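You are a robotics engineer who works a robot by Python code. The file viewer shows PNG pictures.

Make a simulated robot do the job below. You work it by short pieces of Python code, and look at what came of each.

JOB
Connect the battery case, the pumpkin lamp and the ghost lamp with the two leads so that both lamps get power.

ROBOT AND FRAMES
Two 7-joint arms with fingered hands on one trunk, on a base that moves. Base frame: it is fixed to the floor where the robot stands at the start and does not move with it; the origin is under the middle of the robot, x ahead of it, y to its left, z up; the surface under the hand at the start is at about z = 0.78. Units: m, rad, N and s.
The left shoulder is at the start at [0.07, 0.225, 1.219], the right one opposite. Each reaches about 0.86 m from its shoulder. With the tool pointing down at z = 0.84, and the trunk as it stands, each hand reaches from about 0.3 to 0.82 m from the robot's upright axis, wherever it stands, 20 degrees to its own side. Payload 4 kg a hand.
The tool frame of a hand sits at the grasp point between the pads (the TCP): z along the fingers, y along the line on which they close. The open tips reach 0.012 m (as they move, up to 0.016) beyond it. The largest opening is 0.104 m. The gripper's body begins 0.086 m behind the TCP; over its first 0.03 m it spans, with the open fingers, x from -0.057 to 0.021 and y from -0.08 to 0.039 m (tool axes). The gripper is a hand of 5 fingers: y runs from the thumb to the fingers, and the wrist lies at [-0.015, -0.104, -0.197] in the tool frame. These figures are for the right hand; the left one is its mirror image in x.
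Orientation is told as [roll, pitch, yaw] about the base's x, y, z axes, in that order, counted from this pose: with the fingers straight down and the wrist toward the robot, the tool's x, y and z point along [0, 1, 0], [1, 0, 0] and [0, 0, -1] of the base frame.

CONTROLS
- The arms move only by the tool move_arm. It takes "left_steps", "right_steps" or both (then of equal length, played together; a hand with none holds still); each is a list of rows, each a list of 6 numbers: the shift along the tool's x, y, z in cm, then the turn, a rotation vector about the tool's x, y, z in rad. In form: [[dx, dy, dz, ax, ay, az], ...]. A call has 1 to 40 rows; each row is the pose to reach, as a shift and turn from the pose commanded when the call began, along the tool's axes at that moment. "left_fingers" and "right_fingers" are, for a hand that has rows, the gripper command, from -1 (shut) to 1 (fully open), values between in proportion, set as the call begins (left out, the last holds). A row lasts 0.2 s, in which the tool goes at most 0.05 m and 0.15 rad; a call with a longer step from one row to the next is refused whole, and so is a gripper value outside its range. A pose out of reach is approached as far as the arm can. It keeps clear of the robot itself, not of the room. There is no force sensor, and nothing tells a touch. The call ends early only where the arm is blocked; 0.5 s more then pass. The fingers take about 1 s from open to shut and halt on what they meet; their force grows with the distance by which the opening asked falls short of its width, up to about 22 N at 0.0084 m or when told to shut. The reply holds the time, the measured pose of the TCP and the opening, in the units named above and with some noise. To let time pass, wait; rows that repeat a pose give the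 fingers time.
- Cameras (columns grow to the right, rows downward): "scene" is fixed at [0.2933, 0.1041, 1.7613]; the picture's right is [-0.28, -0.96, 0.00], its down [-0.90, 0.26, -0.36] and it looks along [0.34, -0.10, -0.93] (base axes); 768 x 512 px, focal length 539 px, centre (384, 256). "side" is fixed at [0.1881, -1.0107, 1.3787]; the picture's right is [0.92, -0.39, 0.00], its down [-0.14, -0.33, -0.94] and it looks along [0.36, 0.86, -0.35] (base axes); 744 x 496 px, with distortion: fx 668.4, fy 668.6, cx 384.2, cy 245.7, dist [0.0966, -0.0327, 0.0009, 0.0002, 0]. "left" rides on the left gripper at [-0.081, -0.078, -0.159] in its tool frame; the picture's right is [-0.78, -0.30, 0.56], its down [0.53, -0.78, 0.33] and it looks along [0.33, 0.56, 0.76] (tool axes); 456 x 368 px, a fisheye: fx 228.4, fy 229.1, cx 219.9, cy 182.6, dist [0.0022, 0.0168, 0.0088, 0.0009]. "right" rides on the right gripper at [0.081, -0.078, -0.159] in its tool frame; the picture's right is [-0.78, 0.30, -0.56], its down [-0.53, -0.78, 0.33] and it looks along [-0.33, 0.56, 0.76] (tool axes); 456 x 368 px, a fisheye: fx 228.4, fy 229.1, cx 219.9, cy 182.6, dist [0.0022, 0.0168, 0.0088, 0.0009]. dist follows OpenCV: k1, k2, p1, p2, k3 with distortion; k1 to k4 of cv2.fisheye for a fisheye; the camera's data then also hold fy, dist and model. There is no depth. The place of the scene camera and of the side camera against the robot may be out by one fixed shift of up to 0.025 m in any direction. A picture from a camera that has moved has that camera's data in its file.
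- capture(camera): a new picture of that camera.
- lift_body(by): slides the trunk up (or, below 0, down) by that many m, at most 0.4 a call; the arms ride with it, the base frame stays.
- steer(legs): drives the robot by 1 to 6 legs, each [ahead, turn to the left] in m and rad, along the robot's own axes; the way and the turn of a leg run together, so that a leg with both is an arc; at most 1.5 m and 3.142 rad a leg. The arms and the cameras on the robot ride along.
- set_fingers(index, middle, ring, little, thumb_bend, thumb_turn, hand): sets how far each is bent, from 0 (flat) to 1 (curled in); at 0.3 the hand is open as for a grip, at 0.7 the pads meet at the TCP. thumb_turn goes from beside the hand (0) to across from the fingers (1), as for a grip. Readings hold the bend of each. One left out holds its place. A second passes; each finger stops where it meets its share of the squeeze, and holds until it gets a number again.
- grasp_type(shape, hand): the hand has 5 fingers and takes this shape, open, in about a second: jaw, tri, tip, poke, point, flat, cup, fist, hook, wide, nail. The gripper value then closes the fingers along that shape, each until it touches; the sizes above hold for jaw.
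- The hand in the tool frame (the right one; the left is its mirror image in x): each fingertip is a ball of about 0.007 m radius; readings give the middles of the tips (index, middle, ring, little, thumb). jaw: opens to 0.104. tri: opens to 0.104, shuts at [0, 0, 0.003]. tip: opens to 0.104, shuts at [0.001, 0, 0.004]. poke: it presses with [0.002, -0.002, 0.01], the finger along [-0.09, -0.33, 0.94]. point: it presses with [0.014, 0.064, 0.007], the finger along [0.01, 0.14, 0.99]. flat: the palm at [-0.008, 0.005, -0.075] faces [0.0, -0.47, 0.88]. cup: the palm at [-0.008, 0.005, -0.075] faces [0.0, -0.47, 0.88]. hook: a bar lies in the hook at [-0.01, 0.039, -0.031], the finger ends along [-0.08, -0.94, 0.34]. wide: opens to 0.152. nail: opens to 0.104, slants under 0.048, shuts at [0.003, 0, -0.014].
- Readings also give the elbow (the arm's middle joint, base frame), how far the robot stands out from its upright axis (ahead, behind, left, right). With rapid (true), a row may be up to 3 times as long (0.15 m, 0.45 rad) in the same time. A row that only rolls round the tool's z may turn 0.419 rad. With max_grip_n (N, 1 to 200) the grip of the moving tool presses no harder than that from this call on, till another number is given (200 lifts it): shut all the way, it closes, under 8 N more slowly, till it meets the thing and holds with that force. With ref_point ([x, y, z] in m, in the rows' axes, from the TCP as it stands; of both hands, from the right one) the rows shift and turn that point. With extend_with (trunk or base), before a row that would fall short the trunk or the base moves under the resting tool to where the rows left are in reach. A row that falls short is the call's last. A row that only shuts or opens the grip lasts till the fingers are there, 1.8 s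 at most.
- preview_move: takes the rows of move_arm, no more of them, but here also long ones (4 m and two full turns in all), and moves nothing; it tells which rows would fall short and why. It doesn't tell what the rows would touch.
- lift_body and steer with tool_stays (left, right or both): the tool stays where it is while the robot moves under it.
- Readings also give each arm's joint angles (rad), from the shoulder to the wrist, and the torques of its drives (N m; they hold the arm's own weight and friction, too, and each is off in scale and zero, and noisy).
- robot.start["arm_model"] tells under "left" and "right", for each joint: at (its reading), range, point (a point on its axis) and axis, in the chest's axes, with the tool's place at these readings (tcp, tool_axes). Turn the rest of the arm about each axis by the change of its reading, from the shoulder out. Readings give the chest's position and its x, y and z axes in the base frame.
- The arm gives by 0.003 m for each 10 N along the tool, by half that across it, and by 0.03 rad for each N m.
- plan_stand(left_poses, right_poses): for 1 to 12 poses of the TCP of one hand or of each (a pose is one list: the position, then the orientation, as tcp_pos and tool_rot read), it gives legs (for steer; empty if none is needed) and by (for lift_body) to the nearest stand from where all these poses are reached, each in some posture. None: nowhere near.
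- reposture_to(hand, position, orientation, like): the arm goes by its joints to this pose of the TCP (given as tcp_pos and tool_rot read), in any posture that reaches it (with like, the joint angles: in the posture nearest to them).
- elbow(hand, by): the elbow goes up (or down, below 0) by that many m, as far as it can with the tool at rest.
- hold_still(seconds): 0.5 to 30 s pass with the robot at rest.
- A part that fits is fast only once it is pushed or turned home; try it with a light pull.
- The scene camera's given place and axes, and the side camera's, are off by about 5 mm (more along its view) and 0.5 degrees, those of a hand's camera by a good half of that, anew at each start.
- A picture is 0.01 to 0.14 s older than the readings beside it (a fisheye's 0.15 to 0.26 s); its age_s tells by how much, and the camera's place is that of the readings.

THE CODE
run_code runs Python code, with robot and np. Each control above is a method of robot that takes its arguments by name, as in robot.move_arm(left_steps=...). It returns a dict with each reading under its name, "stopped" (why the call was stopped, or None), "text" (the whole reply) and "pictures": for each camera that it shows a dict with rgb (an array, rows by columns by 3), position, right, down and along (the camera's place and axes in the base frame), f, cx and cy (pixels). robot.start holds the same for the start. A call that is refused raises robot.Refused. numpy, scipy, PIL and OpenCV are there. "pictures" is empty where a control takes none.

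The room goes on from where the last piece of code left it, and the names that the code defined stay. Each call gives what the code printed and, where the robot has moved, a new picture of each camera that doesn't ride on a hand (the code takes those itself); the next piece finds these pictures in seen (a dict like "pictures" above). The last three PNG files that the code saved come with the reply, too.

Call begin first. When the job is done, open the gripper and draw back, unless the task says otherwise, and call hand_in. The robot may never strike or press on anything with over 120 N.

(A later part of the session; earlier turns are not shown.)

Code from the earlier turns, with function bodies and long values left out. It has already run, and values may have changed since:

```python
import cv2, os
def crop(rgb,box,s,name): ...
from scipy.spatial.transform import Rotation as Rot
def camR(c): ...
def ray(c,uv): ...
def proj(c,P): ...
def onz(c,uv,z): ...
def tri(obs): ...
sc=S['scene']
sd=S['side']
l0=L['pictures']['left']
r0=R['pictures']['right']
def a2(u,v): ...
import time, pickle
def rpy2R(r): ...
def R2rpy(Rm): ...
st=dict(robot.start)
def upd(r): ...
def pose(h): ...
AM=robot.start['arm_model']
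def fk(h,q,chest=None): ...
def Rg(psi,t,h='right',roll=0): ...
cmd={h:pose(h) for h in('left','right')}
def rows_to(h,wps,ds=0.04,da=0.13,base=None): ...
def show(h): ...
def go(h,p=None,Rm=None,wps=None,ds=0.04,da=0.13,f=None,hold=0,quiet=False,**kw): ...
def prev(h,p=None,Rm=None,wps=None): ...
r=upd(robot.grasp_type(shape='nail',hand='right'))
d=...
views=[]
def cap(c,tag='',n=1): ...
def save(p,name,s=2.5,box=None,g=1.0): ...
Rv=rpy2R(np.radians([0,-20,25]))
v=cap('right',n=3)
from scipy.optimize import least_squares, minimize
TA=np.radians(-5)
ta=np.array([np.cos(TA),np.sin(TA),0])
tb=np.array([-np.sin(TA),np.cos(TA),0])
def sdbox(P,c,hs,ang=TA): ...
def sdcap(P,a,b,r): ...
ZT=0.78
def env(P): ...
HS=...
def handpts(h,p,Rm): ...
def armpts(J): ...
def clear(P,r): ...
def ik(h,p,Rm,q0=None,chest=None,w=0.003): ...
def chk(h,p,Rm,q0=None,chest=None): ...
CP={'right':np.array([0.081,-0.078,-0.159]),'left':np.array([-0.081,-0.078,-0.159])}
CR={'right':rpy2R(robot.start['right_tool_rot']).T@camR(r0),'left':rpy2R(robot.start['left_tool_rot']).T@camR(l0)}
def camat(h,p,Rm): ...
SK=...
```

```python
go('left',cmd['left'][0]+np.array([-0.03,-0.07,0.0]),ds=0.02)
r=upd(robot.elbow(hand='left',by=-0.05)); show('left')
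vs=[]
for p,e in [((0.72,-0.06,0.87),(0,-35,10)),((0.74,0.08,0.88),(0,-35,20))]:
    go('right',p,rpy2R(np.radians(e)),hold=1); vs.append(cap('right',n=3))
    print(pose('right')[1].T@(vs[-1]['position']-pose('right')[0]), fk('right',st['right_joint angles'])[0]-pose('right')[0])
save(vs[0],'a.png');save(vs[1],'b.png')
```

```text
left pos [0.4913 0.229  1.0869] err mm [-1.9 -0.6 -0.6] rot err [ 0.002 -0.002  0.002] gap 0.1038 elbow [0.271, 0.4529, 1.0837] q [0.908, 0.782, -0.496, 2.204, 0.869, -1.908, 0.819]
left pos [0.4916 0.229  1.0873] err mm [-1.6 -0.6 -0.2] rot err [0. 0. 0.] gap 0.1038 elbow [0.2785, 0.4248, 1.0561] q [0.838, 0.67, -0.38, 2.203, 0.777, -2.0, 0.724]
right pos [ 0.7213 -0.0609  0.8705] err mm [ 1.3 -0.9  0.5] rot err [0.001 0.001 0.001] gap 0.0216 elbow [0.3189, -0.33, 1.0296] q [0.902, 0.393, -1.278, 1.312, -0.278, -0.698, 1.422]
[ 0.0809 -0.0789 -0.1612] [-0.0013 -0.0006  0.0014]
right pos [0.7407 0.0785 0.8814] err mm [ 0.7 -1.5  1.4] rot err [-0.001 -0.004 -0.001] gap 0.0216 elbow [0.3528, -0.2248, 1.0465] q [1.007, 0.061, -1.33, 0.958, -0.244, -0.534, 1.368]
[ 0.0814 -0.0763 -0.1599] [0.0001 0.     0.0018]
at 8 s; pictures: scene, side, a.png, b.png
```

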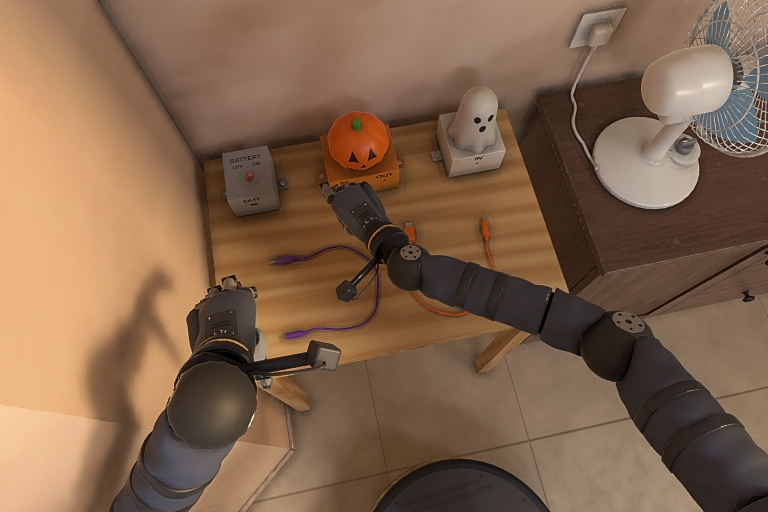

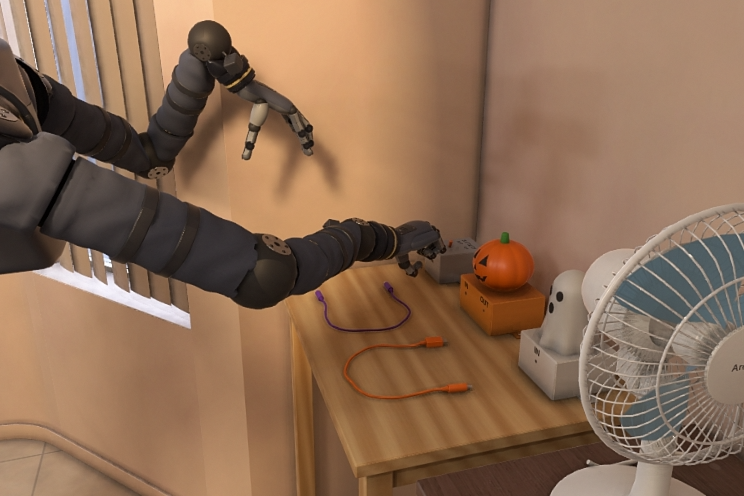

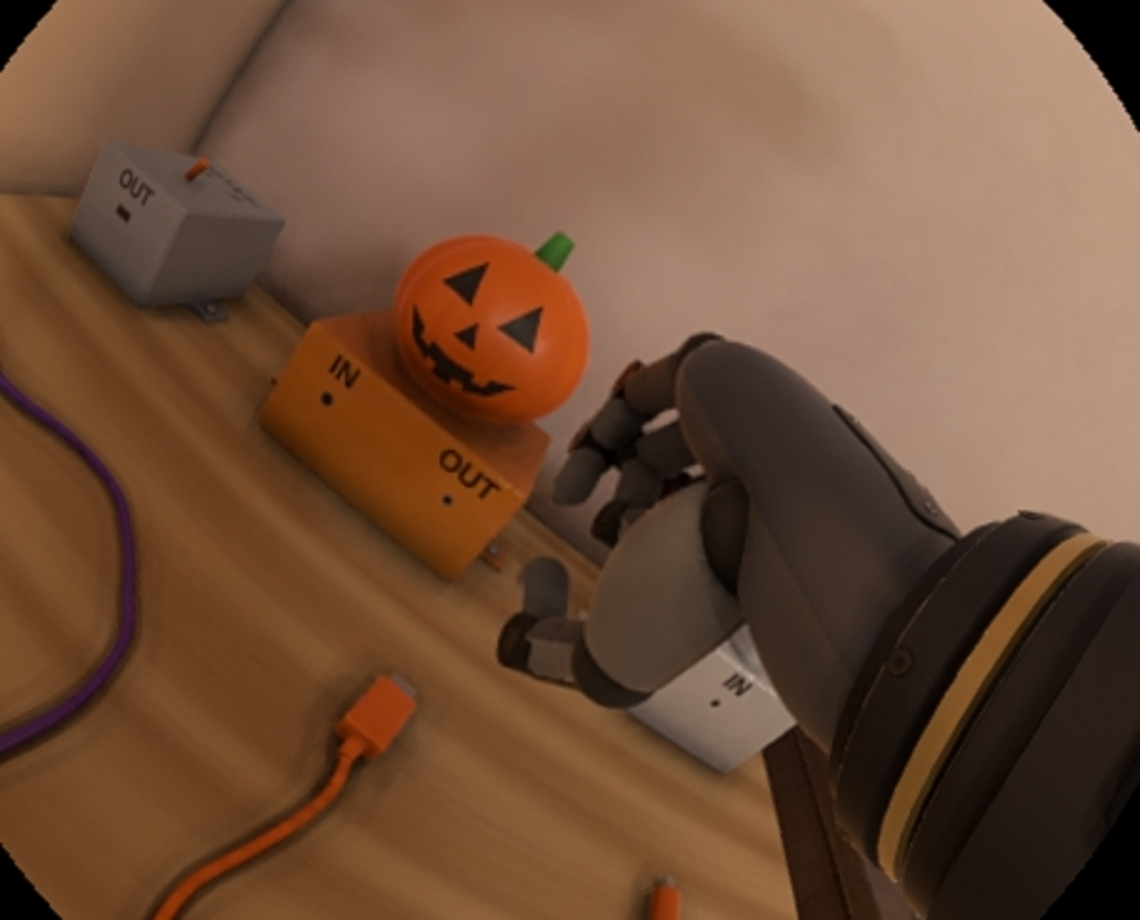

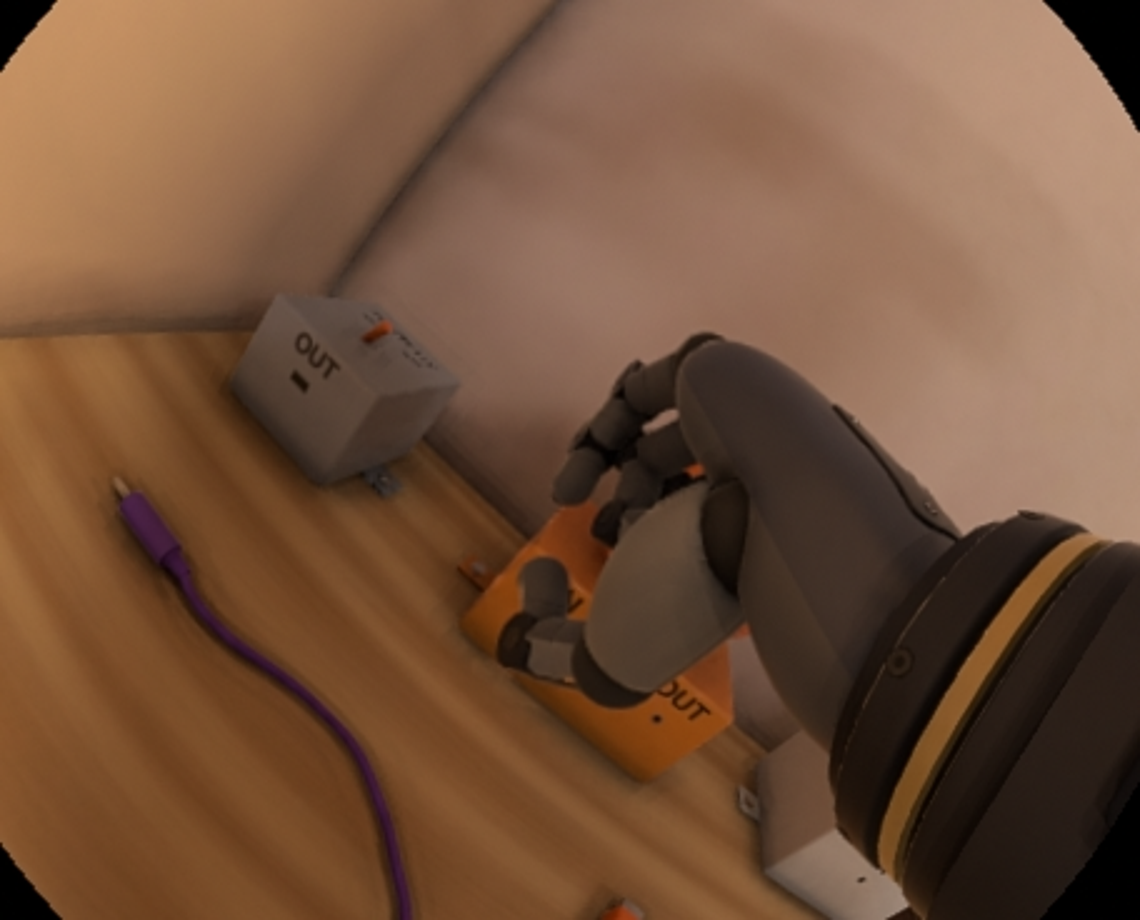

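```python
def tool_from_cam(p):
    h=p['cam']; Rm=camR(p)@CR[h].T; U,_,Vt=np.linalg.svd(Rm); Rm=U@Vt
    return p['position']-Rm@CP[h],Rm
for v,(p,e) in zip(views,[((0.66,-0.06,0.93),(0,-20,25)),((0.72,-0.06,0.87),(0,-35,10)),((0.74,0.08,0.88),(0,-35,20))]):
    a,b=tool_from_cam(v); print(a-p,Rot.from_matrix(b@rpy2R(np.radians(e)).T).as_rotvec(), v['tcp'][0]-p)
for i in range(4):
    upd(robot.hold_still(seconds=0.5)); v=robot.capture(camera='right')['pictures']['right']; v=dict(v,cam='right')
    a,b=tool_from_cam(v); print(st['right_tcp_pos'],st['right_tool_rot'],a,R2rpy(b),st['chest position'],st['right_joint torques'])
print(repr(v['position']),[float(x) for x in v['position']],[float(x) for x in v['right']])
```

```text
[-0.0026 -0.0006  0.0019] [ 0.0022 -0.0012  0.0043] [-0.0029 -0.0008  0.0019]
[-0.0006 -0.0015  0.002 ] [ 0.001  -0.0004 -0.0002] [ 0.0013 -0.0009  0.0005]
[ 0.0015 -0.001   0.0034] [-0.0008 -0.0058 -0.0023] [ 0.0007 -0.0015  0.0014]
[0.7406, 0.079, 0.8813] [-0.003, -0.614, 0.35] [0.7414 0.0794 0.8833] [-0.003  -0.616   0.3488] [-0.0001, 0.0003, 1.2195] [19.79, -1.84, 4.63, 3.14, -0.6, 0.36, 0.05]
[0.741, 0.0785, 0.8825] [-0.003, -0.614, 0.35] [0.7414 0.0795 0.8832] [-0.0032 -0.6157  0.3488] [-0.0001, 0.0005, 1.2195] [20.06, -2.23, 4.43, 3.24, -0.56, 0.38, 0.02]
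[0.741, 0.0785, 0.8825] [-0.003, -0.614, 0.35] [0.7418 0.0785 0.8818] [-0.0022 -0.6135  0.3497] [-0.0001, 0.0006, 1.2195] [20.48, -2.55, 4.66, 3.35, -0.6, 0.37, 0.05]
[0.741, 0.0786, 0.8826] [-0.003, -0.614, 0.35] [0.7418 0.0785 0.8818] [-0.0022 -0.6135  0.3497] [-0.0001, 0.0006, 1.2195] [20.04, -2.44, 4.5, 3.28, -0.59, 0.38, 0.02]
array([0.5681, 0.1017, 0.9667]) [0.5681, 0.1017, 0.9667] [0.1922, -0.7545, 0.6276]
at 10 s; pictures: scene, side
```

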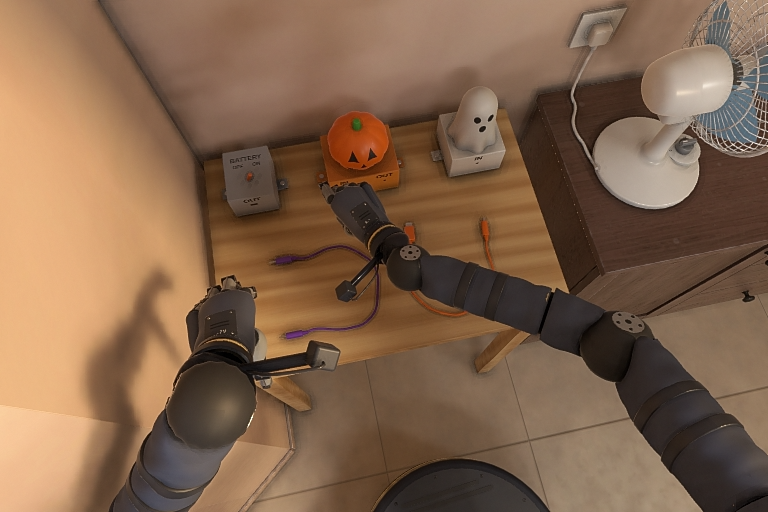

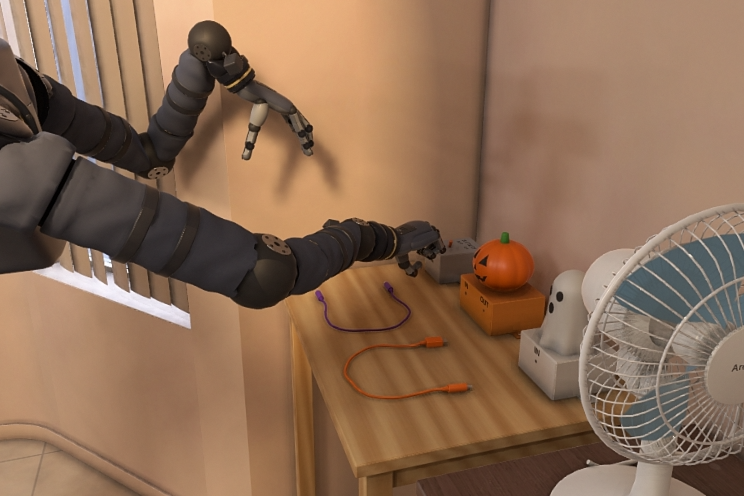

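```python
rng=np.random.default_rng(0)
def chest_at(x,y,hd,z): return (np.array([x,y,z]),Rot.from_euler('z',np.radians(hd)).as_matrix())
def iks(h,p,Rm,chest,n=8):
    out=[];rg=np.array(AM[h]['range'])
    for i in range(n):
        q0=np.array([0.8,0.4,-0.8,1.4,0,0,0])+rng.normal(size=7)*np.array([.3,.3,.6,.4,1.5,1,1.5])
        q,e=ik(h,np.array(p),Rm,q0,chest,w=0.0005)
        if e<0.002:
            J=fk(h,q,chest)[2]; out.append((q,J[3],clear(*armpts(J)),np.min(np.minimum(q-rg[:,0],rg[:,1]-q))))
    return out
for ch in [(0.12,-0.02,0,1.2),(0.15,-0.04,-5,1.2)]:
  print('chest',ch)
  for h,p,psi in [('left',(0.785,0.217,0.83),-5),('left',(0.775,0.045,0.83),-5),('left',(0.685,-0.055,0.785),-15),('right',(0.775,0.045,0.83),-5),('right',(0.76,-0.22,0.83),-5),('right',(0.70,0.195,0.785),85),('right',(0.66,-0.2,0.785),-15)]:
    o=iks(h,p,Rg(psi,25,h),chest_at(*ch),6)
    print(h,p,psi,'hand',clear(*handpts(h,np.array(p),Rg(psi,25,h))))
    for q,e,c,m in sorted(o,key=lambda t:-t[3])[:2]: print('    ',np.round(q,2),np.round(e,2),c)
```

```text
chest (0.12, -0.02, 0, 1.2)
left (0.785, 0.217, 0.83) -5 hand (0.0144, 'bat', 11)
     [ 1.13  0.47 -1.47  1.3   0.48 -1.59  2.55] [0.46 0.34 1.07] (-0.0425, 'left', 4)
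     [ 0.64  0.15 -0.49  1.3  -0.34 -1.63  1.95] [0.4  0.24 0.95] (0.0549, 'left', 4)
left (0.775, 0.045, 0.83) -5 hand (0.013, 'pbox', 11)
     [ 1.05  0.02 -1.33  1.02  0.3  -1.75  2.56] [0.48 0.19 1.04] (0.099, 'left', 4)
     [ 0.92 -0.03 -1.07  1.02  0.01 -1.77  2.41] [0.46 0.18 1.01] (0.1094, 'pump', 10)
left (0.685, -0.055, 0.785) -15 hand (-0.0048, 'table', 12)
     [ 1.1  -0.1  -1.73  1.15 -2.59  1.73 -0.3 ] [0.48 0.15 1.05] (0.1224, 'table', 10)
     [ 0.53 -0.27 -0.82  1.15  2.58  1.73 -0.94] [0.36 0.1  0.94] (0.1118, 'table', 7)
right (0.775, 0.045, 0.83) -5 hand (0.013, 'pbox', 11)
right (0.76, -0.22, 0.83) -5 hand (0.0074, 'gbox', 11)
     [ 1.5   0.27 -2.13  1.27 -2.08  1.49 -0.14] [ 0.51 -0.32  1.17] (0.1105, 'ghost', 10)
     [ 0.58 -0.11 -0.29  1.27  2.45  1.7  -1.18] [ 0.38 -0.2   0.94] (0.1068, 'table', 4)
right (0.7, 0.195, 0.785) 85 hand (-0.0048, 'table', 12)
     [ 0.79 -0.22 -1.16  0.97  0.11 -0.95  1.45] [ 0.42 -0.15  0.98] (0.1224, 'table', 10)
     [ 0.68 -0.28 -0.95  0.97 -0.03 -0.95  1.3 ] [ 0.4  -0.14  0.97] (0.1224, 'table', 10)
right (0.66, -0.2, 0.785) -15 hand (-0.0048, 'table', 12)
     [ 0.3  -0.22 -0.28  1.47 -0.91 -1.79  2.09] [ 0.3  -0.17  0.9 ] (0.0938, 'table', 7)
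     [ 0.3  -0.23 -0.27  1.47 -0.92 -1.78  2.09] [ 0.3  -0.17  0.9 ] (0.0941, 'table', 7)
chest (0.15, -0.04, -5, 1.2)
left (0.785, 0.217, 0.83) -5 hand (0.0144, 'bat', 11)
     [ 1.48  0.64 -2.07  1.55 -2.32  1.44 -0.23] [0.53 0.34 1.17] (-0.0493, 'left', 4)
     [ 0.99  0.69 -1.33  1.55  0.42 -1.68  2.57] [0.48 0.35 1.06] (-0.062, 'left', 4)
left (0.775, 0.045, 0.83) -5 hand (0.013, 'pbox', 11)
     [ 1.4   0.23 -1.95  1.35 -2.23  1.64 -0.14] [0.56 0.21 1.14] (0.076, 'left', 4)
     [ 0.61 -0.   -0.64  1.35  2.71  1.86 -1.  ] [0.44 0.15 0.94] (0.1007, 'table', 4)
left (0.685, -0.055, 0.785) -15 hand (-0.0048, 'table', 12)
     [ 1.16  0.08 -1.83  1.43 -2.49  1.8  -0.11] [0.54 0.16 1.06] (0.1224, 'table', 10)
     [ 0.4  -0.13 -0.79  1.43 -0.59 -1.83  2.17] [0.37 0.11 0.91] (0.0936, 'table', 6)
right (0.775, 0.045, 0.83) -5 hand (0.013, 'pbox', 11)
right (0.76, -0.22, 0.83) -5 hand (0.0074, 'gbox', 11)
     [ 1.6   0.05 -2.33  1.28 -1.89  1.4  -0.04] [ 0.53 -0.3   1.2 ] (0.1105, 'ghost', 10)
     [ 1.18  0.23 -1.61  1.28 -2.53  1.78 -0.33] [ 0.5  -0.35  1.08] (0.0773, 'fan', 4)
right (0.7, 0.195, 0.785) 85 hand (-0.0048, 'table', 12)
     [ 1.07 -0.33 -1.74  0.9   0.45 -0.86  1.85] [ 0.48 -0.17  1.05] (0.1224, 'table', 10)
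     [ 0.82 -0.34 -1.31  0.91  0.14 -0.94  1.54] [ 0.44 -0.16  1.  ] (0.1224, 'table', 10)
right (0.66, -0.2, 0.785) -15 hand (-0.0048, 'table', 12)
     [ 1.37  0.13 -2.1   1.47 -2.06  1.71  0.26] [ 0.52 -0.32  1.13] (0.0969, 'fan', 4)
     [ 0.3  -0.2  -0.51  1.47 -0.81 -1.89  2.19] [ 0.32 -0.21  0.9 ] (0.0921, 'table', 6)
at 10 s; pictures: none, as the robot has not moved
```

```python
go('right',(0.56,-0.2,0.98),rpy2R(np.radians([0,-20,10])))
upd(robot.grasp_type(shape='tip',hand='left')); print(st['left_fingertips'],st['left_bend'])
chk('left',(0.52,0.2,0.98),Rg(-40,15,'left'))
chk('left',(0.56,0.2,0.96),Rg(-20,25,'left'))
prev('left',wps=[((0.52,0.2,0.98),Rg(-45,15,'left')),((0.56,0.2,0.96),Rg(-20,25,'left'))])
go('left',(0.52,0.2,0.98),Rg(-60,15,'left'),f=-0.5,ds=0.03,da=0.1); chk('left',*pose('left'))
print(st['left_fingertips'],st['left_bend'])
```

```text
right pos [ 0.5606 -0.1992  0.981 ] err mm [0.6 0.8 1. ] rot err [-0.     0.001 -0.004] gap 0.0216 elbow [0.2326, -0.5064, 1.143] q [1.087, 1.063, -1.306, 2.147, 0.414, -1.002, 1.161]
[[0.0004, 0.0583, 0.003], [0.0093, -0.0041, -0.0437], [0.0251, -0.0072, -0.052], [0.0361, -0.0083, -0.0559], [-0.0006, -0.0587, 0.0021]] [0.31, 0.9, 0.93, 0.92, 0.33, 0.97]
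left ik err 0.0002 q [ 0.89  0.71 -0.95  2.14  0.46 -1.96  1.87] elb [0.2793 0.4276 1.0622] hand (0.0863, 'left', 6) arm (0.002, 'left', 4)
left ik err 0.0001 q [ 0.47  0.16 -0.42  1.98 -0.37 -1.96  1.54] elb [0.2346 0.2697 0.935 ] hand (0.0943, 'left', 7) arm (0.1103, 'left', 7)
every row is in reach
left fingertips at the last pose, as now bent (base frame): [[0.581, 0.253, 0.957], [0.534, 0.204, 0.995], [0.516, 0.207, 0.995], [0.504, 0.21, 0.995], [0.541, 0.143, 0.958]]
left pos [0.5207 0.1997 0.9788] err mm [ 0.7 -0.3 -1.2] rot err [ 0.001 -0.004  0.002] gap 0.0243 elbow [0.2365, 0.4217, 1.0118] q [0.614, 0.668, -0.602, 2.18, 0.405, -1.775, 1.367]
left ik err 0.0 q [ 0.61  0.67 -0.6   2.18  0.41 -1.77  1.36] elb [0.2357 0.4212 1.0123] hand (0.0758, 'left', 6) arm (0.0407, 'left', 4)
[[-0.0006, 0.0142, 0.0028], [0.0094, -0.004, -0.0481], [0.025, -0.0064, -0.0556], [0.0366, -0.0093, -0.062], [-0.0003, -0.0161, 0.0027]] [0.66, 0.94, 0.96, 0.97, 0.61, 1.0]
at 15 s; pictures: scene, side
```

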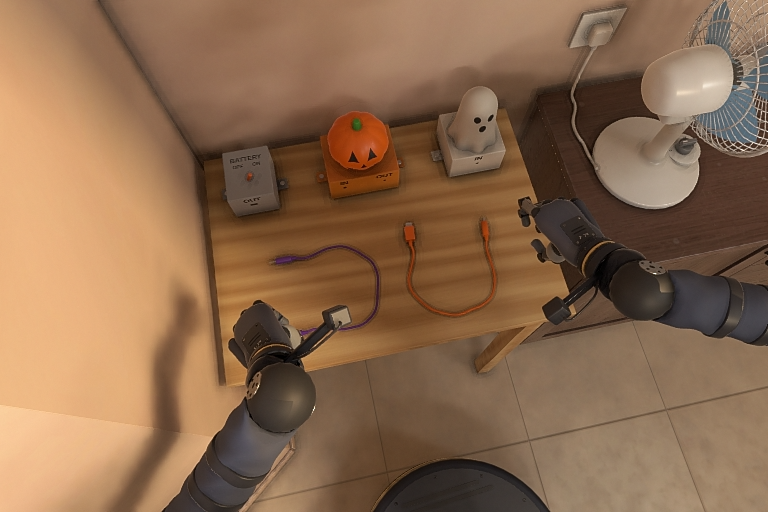

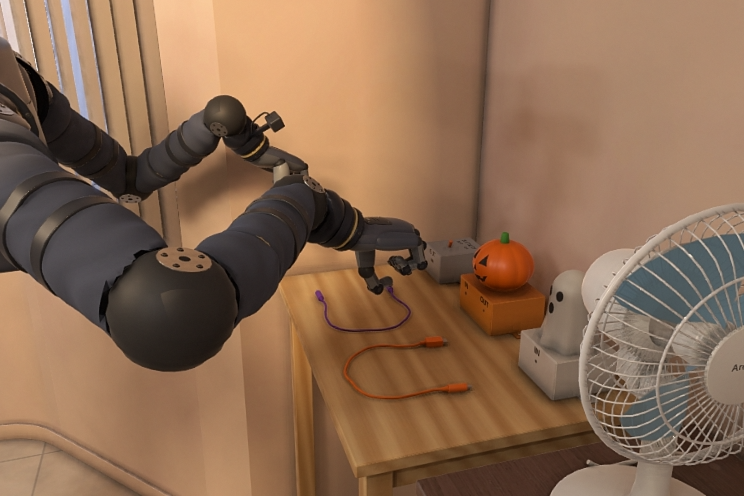

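```python
go('left',(0.62,0.15,0.90),Rg(-35,25,'left'),ds=0.03,da=0.1,hold=1); chk('left',*pose('left'))
upd(robot.elbow(hand='left',by=-0.05)); show('left'); chk('left',*pose('left'))
v=cap('left',n=3); save(v,'a.png')
v=cap('right',n=3); save(v,'b.png')
```

```text
left pos [0.6189 0.1501 0.9   ] err mm [-1.1  0.1  0. ] rot err [ 0.003 -0.004 -0.001] gap 0.0279 elbow [0.2668, 0.3249, 0.9755] q [0.63, 0.342, -0.735, 1.716, -0.026, -1.634, 1.752]
left ik err 0.0 q [ 0.63  0.35 -0.73  1.72 -0.03 -1.63  1.75] elb [0.2663 0.3239 0.9733] hand (0.1101, 'table', 12) arm (0.0694, 'left', 6)
left pos [0.6208 0.1498 0.8977] err mm [ 0.8 -0.2 -2.3] rot err [-0.002  0.002 -0.002] gap 0.0279 elbow [0.2302, 0.2322, 0.9306] q [0.447, 0.049, -0.372, 1.714, -0.33, -1.567, 1.389]
left ik err 0.0 q [ 0.45  0.05 -0.37  1.71 -0.33 -1.56  1.39] elb [0.2291 0.2337 0.9294] hand (0.1079, 'table', 12) arm (0.1255, 'left', 6)
at 18 s; pictures: scene, side, a.png, b.png
```

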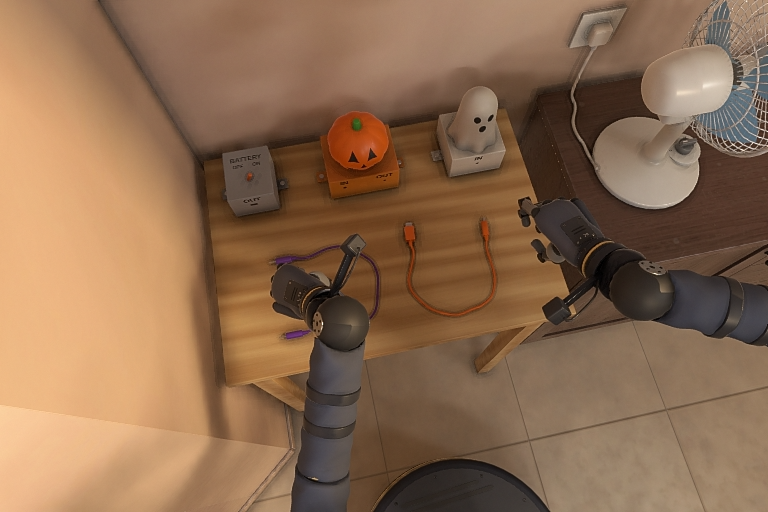

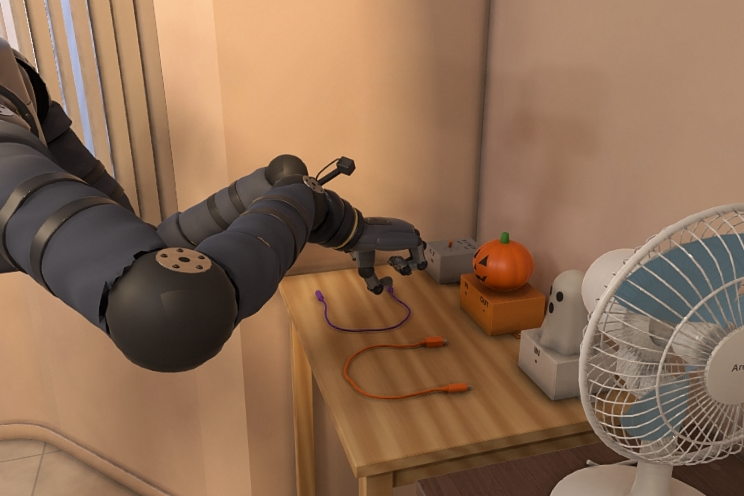

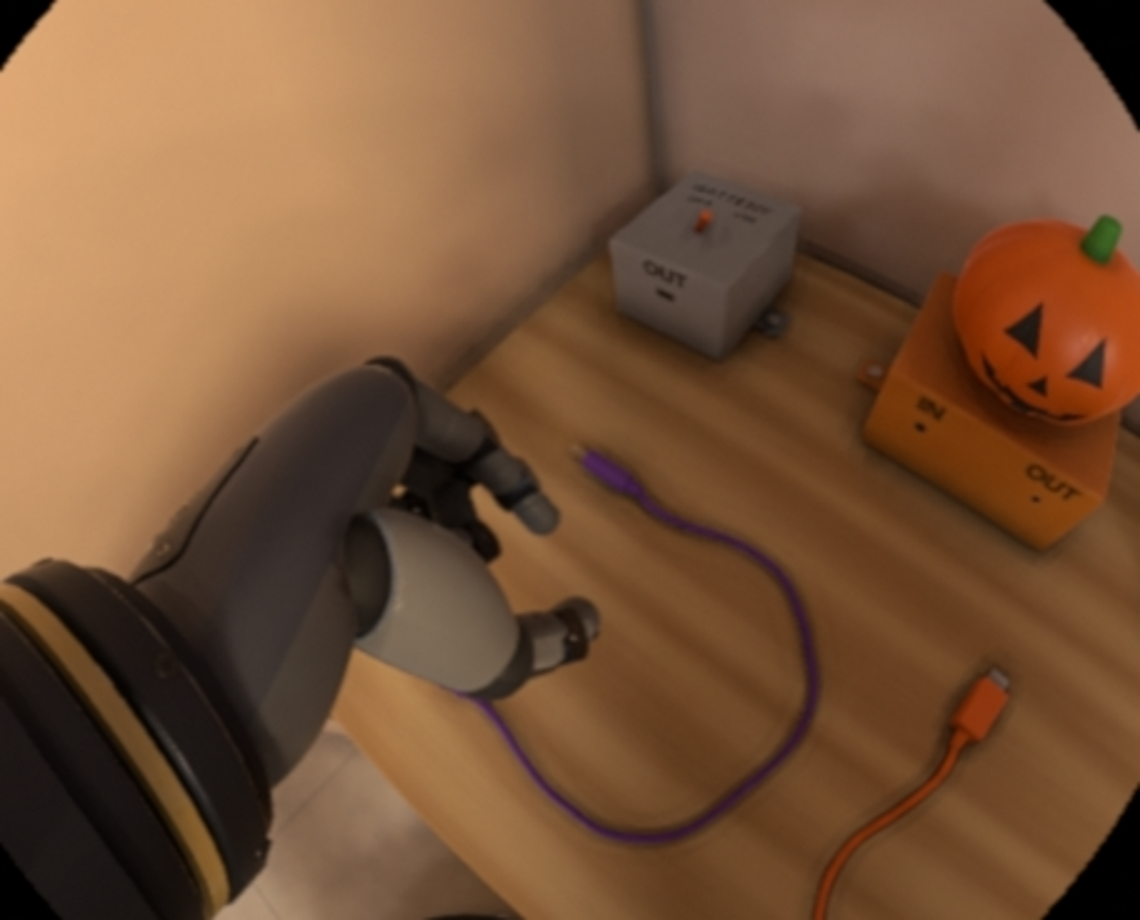

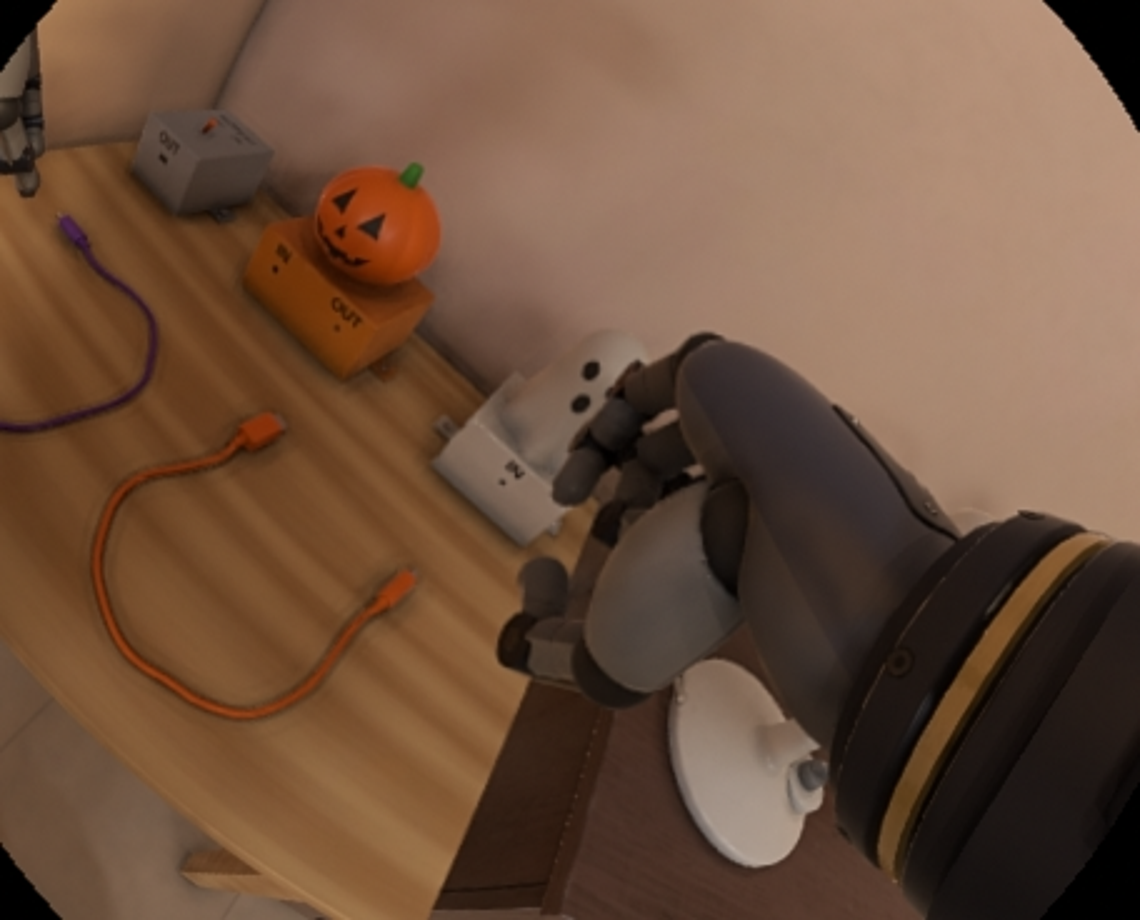

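```python
upd(robot.elbow(hand='right',by=-0.14)); show('right')
r=upd(robot.steer(legs=[[0.12,0.0]])); print(r['text'])
cmd={h:pose(h) for h in('left','right')}
for h in cmd: chk(h,*pose(h))
v=cap('left',n=3); save(v,'a.png')
v=cap('right',n=3); save(v,'b.png')
```

```text
right pos [ 0.56   -0.1999  0.982 ] err mm [0.  0.1 2. ] rot err [ 0.003  0.004 -0.   ] gap 0.0216 elbow [0.1982, -0.4399, 1.0033] q [0.463, 0.744, -0.497, 2.145, 0.405, -1.213, 0.628]
clock: 21.1
left_tcp_pos: [0.7378, 0.1491, 0.8987]
left_tool_rot: [-0.436, 0.0, 0.959]
left_finger_gap: 0.0279
left_shape: tip
left_bend: [0.6, 0.93, 0.95, 0.96, 0.6, 1.0]
left_fingertips: [[-0.0001, 0.0194, 0.0028], [0.0088, -0.004, -0.0474], [0.0256, -0.0071, -0.055], [0.0365, -0.0075, -0.0623], [0.0, -0.0204, 0.0031]]
left_joint angles: [0.447, 0.049, -0.374, 1.716, -0.332, -1.567, 1.391]
left_joint torques: [14.43, -2.08, 1.08, 6.78, -0.64, 0.73, -0.02]
left_elbow: [0.3457, 0.2334, 0.9279]
right_tcp_pos: [0.6786, -0.199, 0.9825]
right_tool_rot: [0.003, -0.348, 0.171]
right_finger_gap: 0.0216
right_shape: nail
right_bend: [0.72, 0.93, 0.95, 0.96, 0.5, 1.0]
right_fingertips: [[0.003, 0.018, -0.0144], [-0.009, -0.0033, -0.0471], [-0.0254, -0.0073, -0.0564], [-0.0366, -0.0089, -0.0625], [0.0014, -0.0169, -0.0153]]
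right_joint angles: [0.466, 0.744, -0.501, 2.145, 0.403, -1.213, 0.632]
right_joint torques: [12.28, 5.19, 4.97, 3.56, -0.63, 0.95, 0.01]
right_elbow: [0.3163, -0.4452, 1.0028]
trunk travel left (down, up): [-0.714, 0.226]
robot x, y, heading: [0.1174, 0.0011, 0.001]
stands out: [0.646, 0.27, 0.308, 0.521]
chest position: [0.1171, 0.0002, 1.2185]
chest axes: [[1.0, -0.0003, 0.0006], [0.0003, 1.0, 0.0001], [-0.0006, -0.0001, 1.0]]
left ik err 0.0 q [ 0.45  0.05 -0.37  1.71 -0.33 -1.57  1.39] elb [0.3468 0.2337 0.9294] hand (0.062, 'bat', 11) arm (0.0692, 'left', 4)
right ik err 0.0 q [ 0.47  0.74 -0.5   2.14  0.4  -1.21  0.63] elb [ 0.3161 -0.4405  1.004 ] hand (0.0996, 'ghost', 11) arm (0.1358, 'fan', 6)
at 21 s; pictures: scene, side, a.png, b.png
```

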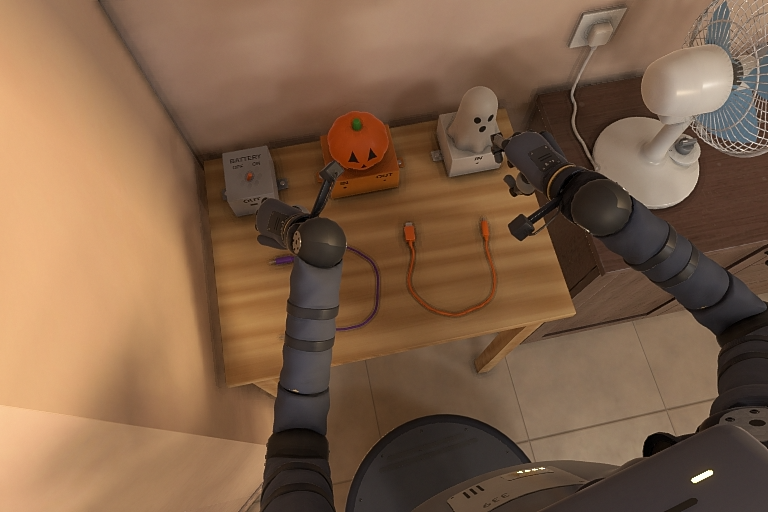

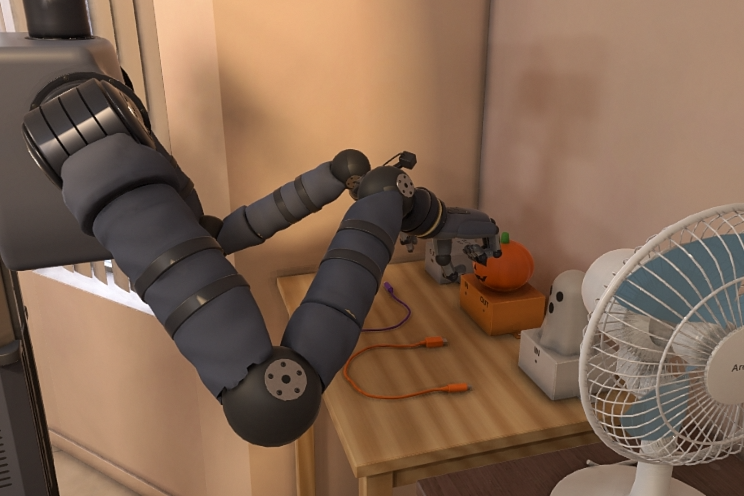

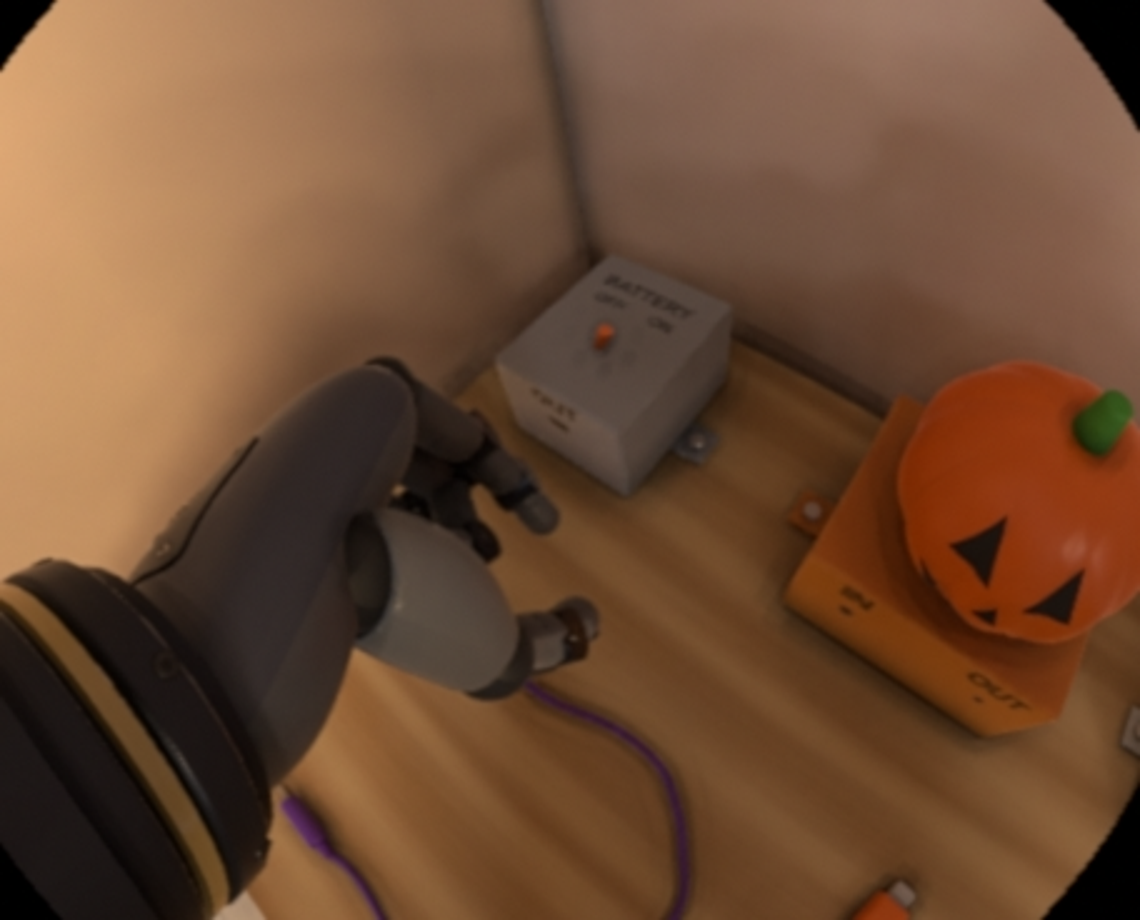

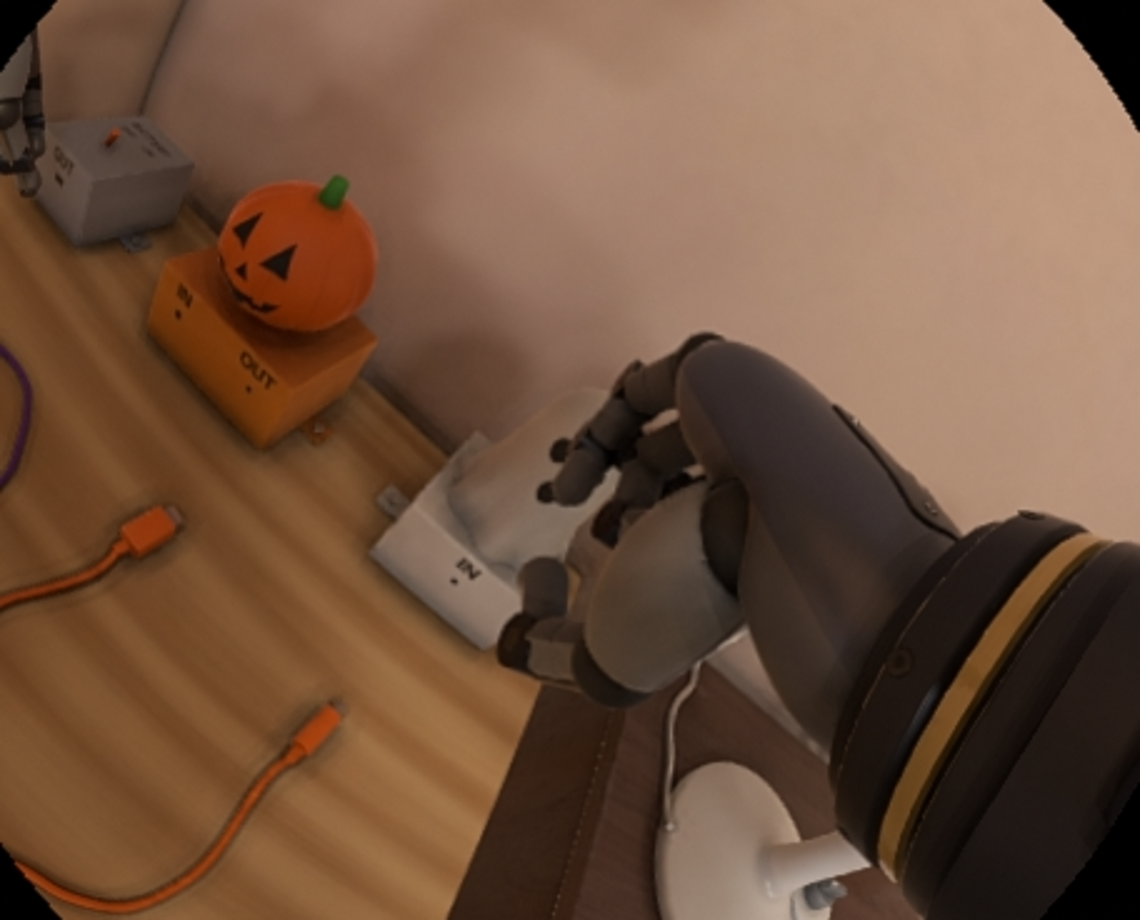

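```python
import matplotlib
from matplotlib.path import Path as MPath
HANDPOLY={'right':np.array([(215,170),(245,135),(285,125),(385,200),(456,200),(456,368),(325,368),(325,300),(290,255),(245,290),(190,270),(195,220)])}
HANDPOLY['left']=np.c_[440-HANDPOLY['right'][:,0],HANDPOLY['right'][:,1]]; HANDPOLY['left'][4:6,0]=-5
def visible_pen(h,uv):
    pen=max(0,20-uv[0])+max(0,uv[0]-436)+max(0,20-uv[1])+max(0,uv[1]-348)+max(0,np.hypot(uv[0]-220,uv[1]-183)-235)
    d=cv2.pointPolygonTest(HANDPOLY[h].astype(np.float32),(float(uv[0]),float(uv[1])),True)
    return pen+max(0,d+15)
def look_search(h,T,vdir,wang=0.1,margin=0.025,n=6,extra=None,q0=None,wq=0.004,dmin=0.06):
    rg=np.array(AM[h]['range']); vdir=np.array(vdir,float); vdir/=np.linalg.norm(vdir); res=[]
    qc=np.array(st[h+'_joint angles'] if q0 is None else q0)
    def parts(q):
        p,Rm,J=fk(h,q); c=camat(h,p,Rm); d=c['position']-T; dist=np.linalg.norm(d); ang=np.arccos(np.clip(d@vdir/dist,-1,1))
        P1,r1=handpts(h,p,Rm);P2,r2=armpts(J);P=np.r_[P1,P2];r=np.r_[r1,r2]
        cl=np.min([v-r for v in env(P).values()],0)
        if extra is not None: cl=np.minimum(cl,(np.linalg.norm(P[:,None]-extra[0][None],axis=2)-extra[1][None]).min(1)-r)
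        ch=np.array(st['chest position']); cl2=sdbox(P2[2:],ch-np.array([0,0,0.3]),(0.12,0.15,0.45),0)-r2[2:]
        return p,Rm,J,c,dist,ang,cl,cl2,proj(c,T)
    def f(q):
        p,Rm,J,c,dist,ang,cl,cl2,uv=parts(q)
        return np.r_[max(dist-dmin,0),wang*ang,8*np.maximum(margin-cl,0),4*np.maximum(0.01-cl2,0),0.01*visible_pen(h,uv),wq*(q-qc)]
    for i in range(n):
        q=np.clip(qc+rng.normal(size=7)*0.5*(i>0),rg[:,0]+0.2,rg[:,1]-0.2)
        s=least_squares(f,q,bounds=(rg[:,0]+0.12,rg[:,1]-0.12),max_nfev=60,diff_step=1e-4)
        p,Rm,J,c,dist,ang,cl,cl2,uv=parts(s.x); res.append((s.cost,s.x,p,Rm))
        print(round(s.cost,4),'q',np.round(s.x,2),'p',np.round(p,3),np.round(np.degrees(R2rpy(Rm))),'cam',np.round(c['position'],3),'d',round(dist,3),'ang',round(np.degrees(ang)),'cl',round(cl.min(),3),np.round(uv),'elb',np.round(J[3],2))
    return sorted(res,key=lambda t:t[0])
t0=time.time()
resR=look_search('right',SK['bat'],-ta,wang=0.15,n=5)
resL=look_search('left',SK['bat'],-ta,wang=0.15,n=5); print(time.time()-t0)
```

```text
Traceback (most recent call last):
  File "code13", line 2, in <module>
    import matplotlib
ModuleNotFoundError: No module named 'matplotlib'
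at 21 s; pictures: none, as the robot has not moved
```

```python
HANDPOLY={'right':np.array([(215,170),(245,135),(285,125),(385,200),(456,200),(456,368),(325,368),(325,300),(290,255),(245,290),(190,270),(195,220)])}
HANDPOLY['left']=np.c_[440-HANDPOLY['right'][:,0],HANDPOLY['right'][:,1]]; HANDPOLY['left'][4:6,0]=-5
def visible_pen(h,uv):
    pen=max(0,20-uv[0])+max(0,uv[0]-436)+max(0,20-uv[1])+max(0,uv[1]-348)+max(0,np.hypot(uv[0]-220,uv[1]-183)-235)
    d=cv2.pointPolygonTest(HANDPOLY[h].astype(np.float32),(float(uv[0]),float(uv[1])),True)
    return pen+max(0,d+15)
def look_search(h,T,vdir,wang=0.1,margin=0.025,n=6,extra=None,q0=None,wq=0.004,dmin=0.06):
    rg=np.array(AM[h]['range']); vdir=np.array(vdir,float); vdir/=np.linalg.norm(vdir); res=[]
    qc=np.array(st[h+'_joint angles'] if q0 is None else q0)
    def parts(q):
        p,Rm,J=fk(h,q); c=camat(h,p,Rm); d=c['position']-T; dist=np.linalg.norm(d); ang=np.arccos(np.clip(d@vdir/dist,-1,1))
        P1,r1=handpts(h,p,Rm);P2,r2=armpts(J);P=np.r_[P1,P2];r=np.r_[r1,r2]
        cl=np.min([v-r for v in env(P).values()],0)
        if extra is not None: cl=np.minimum(cl,(np.linalg.norm(P[:,None]-extra[0][None],axis=2)-extra[1][None]).min(1)-r)
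        ch=np.array(st['chest position']); cl2=sdbox(P2[2:],ch-np.array([0,0,0.3]),(0.12,0.15,0.45),0)-r2[2:]
        return p,Rm,J,c,dist,ang,cl,cl2,proj(c,T)
    def f(q):
        p,Rm,J,c,dist,ang,cl,cl2,uv=parts(q)
        return np.r_[max(dist-dmin,0),wang*ang,8*np.maximum(margin-cl,0),4*np.maximum(0.01-cl2,0),0.01*visible_pen(h,uv),wq*(q-qc)]
    for i in range(n):
        q=np.clip(qc+rng.normal(size=7)*0.5*(i>0),rg[:,0]+0.2,rg[:,1]-0.2)
        s=least_squares(f,q,bounds=(rg[:,0]+0.12,rg[:,1]-0.12),max_nfev=80,diff_step=1e-4)
        p,Rm,J,c,dist,ang,cl,cl2,uv=parts(s.x); res.append((s.cost,s.x,p,Rm))
        print(round(s.cost,4),'q',np.round(s.x,2),'p',np.round(p,3),np.round(np.degrees(R2rpy(Rm))),'cam',np.round(c['position'],3),'d',round(dist,3),'ang',round(np.degrees(ang)),'cl',round(cl.min(),3),np.round(uv),'elb',np.round(J[3],2))
    return sorted(res,key=lambda t:t[0])
t0=time.time()
resR=look_search('right',SK['bat'],-ta,wang=0.15,n=5)
resL=look_search('left',SK['bat'],-ta,wang=0.15,n=5); print(time.time()-t0)
```

```text
0.0094 q [ 0.78 -0.17 -1.34  0.94 -0.58 -1.5   1.45] p [0.751 0.026 0.826] [-21. -35.  -9.] cam [0.639 0.177 0.879] d 0.182 ang 23 cl 0.024 [53. 20.] elb [ 0.42 -0.15  0.99]
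0.1381 q [ 0.59  0.05 -1.54  1.51  0.43 -0.77 -0.65] p [0.459 0.197 0.719] [-32.   6. 114.] cam [0.347 0.074 0.82 ] d 0.485 ang 22 cl 0.013 [312. 376.] elb [ 0.37 -0.22  0.94]
0.0081 q [ 0.9  -0.2  -1.3   0.77 -0.87 -0.87  0.96] p [0.843 0.104 0.902] [-60. -30.  50.] cam [0.66  0.164 0.87 ] d 0.164 ang 28 cl 0.025 [106.  87.] elb [ 0.44 -0.14  1.02]
0.0119 q [ 0.83 -0.13 -1.46  1.   -0.53 -1.37  1.49] p [0.755 0.068 0.83 ] [-18. -37.   1.] cam [0.615 0.191 0.884] d 0.205 ang 19 cl 0.024 [99. 77.] elb [ 0.43 -0.16  1.  ]
0.0237 q [ 0.66 -0.13 -0.93  1.13  0.77 -0.98  1.77] p [0.629 0.24  0.833] [ 56.  52. -14.] cam [0.681 0.136 0.989] d 0.22 ang 56 cl 0.024 [177.  20.] elb [ 0.4  -0.17  0.97]
0.0468 q [ 0.39  0.11 -0.34  1.56 -0.19 -1.56 -1.56] p [0.697 0.252 0.819] [ 36.  56. -79.] cam [0.546 0.199 0.93 ] d 0.284 ang 22 cl 0.01 [150. 255.] elb [0.33 0.25 0.92]
0.0073 q [ 0.36  0.3  -0.46  1.32 -1.24 -0.68  1.07] p [0.818 0.294 0.871] [ 49. -43. -18.] cam [0.682 0.156 0.849] d 0.144 ang 31 cl 0.021 [305. 173.] elb [0.32 0.31 0.93]
0.0006 q [ 0.5   0.2  -0.33  1.16 -1.57 -0.32  0.39] p [0.881 0.275 0.937] [ 92.  -8. -49.] cam [0.721 0.221 0.839] d 0.091 ang 6 cl 0.025 [307.  85.] elb [0.36 0.28 0.94]
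0.0963 q [ 0.1   0.33 -1.19  1.44 -0.61 -1.89  1.07] p [0.411 0.242 0.639] [55.  1. 15.] cam [0.384 0.051 0.665] d 0.488 ang 32 cl 0.02 [47. 20.] elb [0.23 0.32 0.9 ]
0.0003 q [ 0.56  0.18 -0.39  1.07 -1.58 -0.43  0.31] p [0.891 0.277 0.942] [ 96.  -4. -44.] cam [0.736 0.22  0.839] d 0.076 ang 7 cl 0.025 [298.  66.] elb [0.38 0.28 0.95]
6.74007511138916
at 21 s; pictures: none, as the robot has not moved
```

```python
def other_pts(h):
    o='left' if h=='right' else 'right'
    J=fk(o,st[o+'_joint angles'])[2]; P1,r1=handpts(o,*pose(o));P2,r2=armpts(J); return np.r_[P1,P2],np.r_[r1,r2]
def simpath(h,wps,verbose=True):
    rows,end=rows_to(h,wps,0.03,0.12); p0,Ra=cmd[h]; q=np.array(st[h+'_joint angles']); E=other_pts(h)
    worst=[(9,),(9,),(9,)];emax=0
    for i,rw in enumerate(rows):
        p=p0+Ra@np.array(rw[:3])/100; Rm=Ra@Rot.from_rotvec(rw[3:]).as_matrix()
        q,e=ik(h,p,Rm,q); J=fk(h,q)[2]; emax=max(emax,e)
        P1,r1=handpts(h,p,Rm);P2,r2=armpts(J);P=np.r_[P1,P2];r=np.r_[r1,r2]
        o=round(float(((np.linalg.norm(P[:,None]-E[0][None],axis=2)-E[1][None]).min(1)-r).min()),3)
        for k,c in enumerate([clear(P1,r1),clear(P2,r2),(o,)]):
            if c[0]<worst[k][0]: worst[k]=c+('row',i)
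    if verbose: print(h,len(rows),'rows ik',round(emax,4),'hand',worst[0],'arm',worst[1],'other',worst[2],'q',np.round(q,2),'elb',np.round(J[3],2))
    return min(w[0] for w in worst),emax
Rl=rpy2R(np.radians([92,-8,-49]))
wp=[((0.72,0.20,0.95),rpy2R(np.radians([20,-15,10]))),((0.76,0.25,0.955),Rl),((0.86,0.268,0.945),Rl)]
simpath('left',wp[:1]);simpath('left',wp[:2]);simpath('left',wp)
prev('left',wps=wp)
```

```text
left 9 rows ik 0.0 hand (0.066, 'bat', 11, 'row', 0) arm (-0.0196, 'left', 4, 'row', 8) other (0.16, 'row', 8) q [ 0.63  0.34 -0.68  1.83 -0.23 -1.69  0.63] elb [0.39 0.32 0.97]
left 21 rows ik 0.0 hand (0.044, 'table', 15, 'row', 20) arm (-0.0605, 'left', 4, 'row', 20) other (0.16, 'row', 8) q [ 0.68  0.74 -1.24  1.72 -0.92 -1.06  0.39] elb [0.35 0.43 1.02]
left 25 rows ik 0.0 hand (0.0337, 'left', 14, 'row', 24) arm (-0.0732, 'left', 4, 'row', 24) other (0.16, 'row', 8) q [ 0.82  0.58 -1.23  1.3  -0.97 -0.84  0.56] elb [0.4  0.39 1.03]
every row is in reach
left fingertips at the last pose, as now bent (base frame): [[0.876, 0.256, 0.948], [0.823, 0.241, 0.952], [0.813, 0.239, 0.967], [0.806, 0.236, 0.978], [0.85, 0.286, 0.942]]
at 21 s; pictures: scene, side
```

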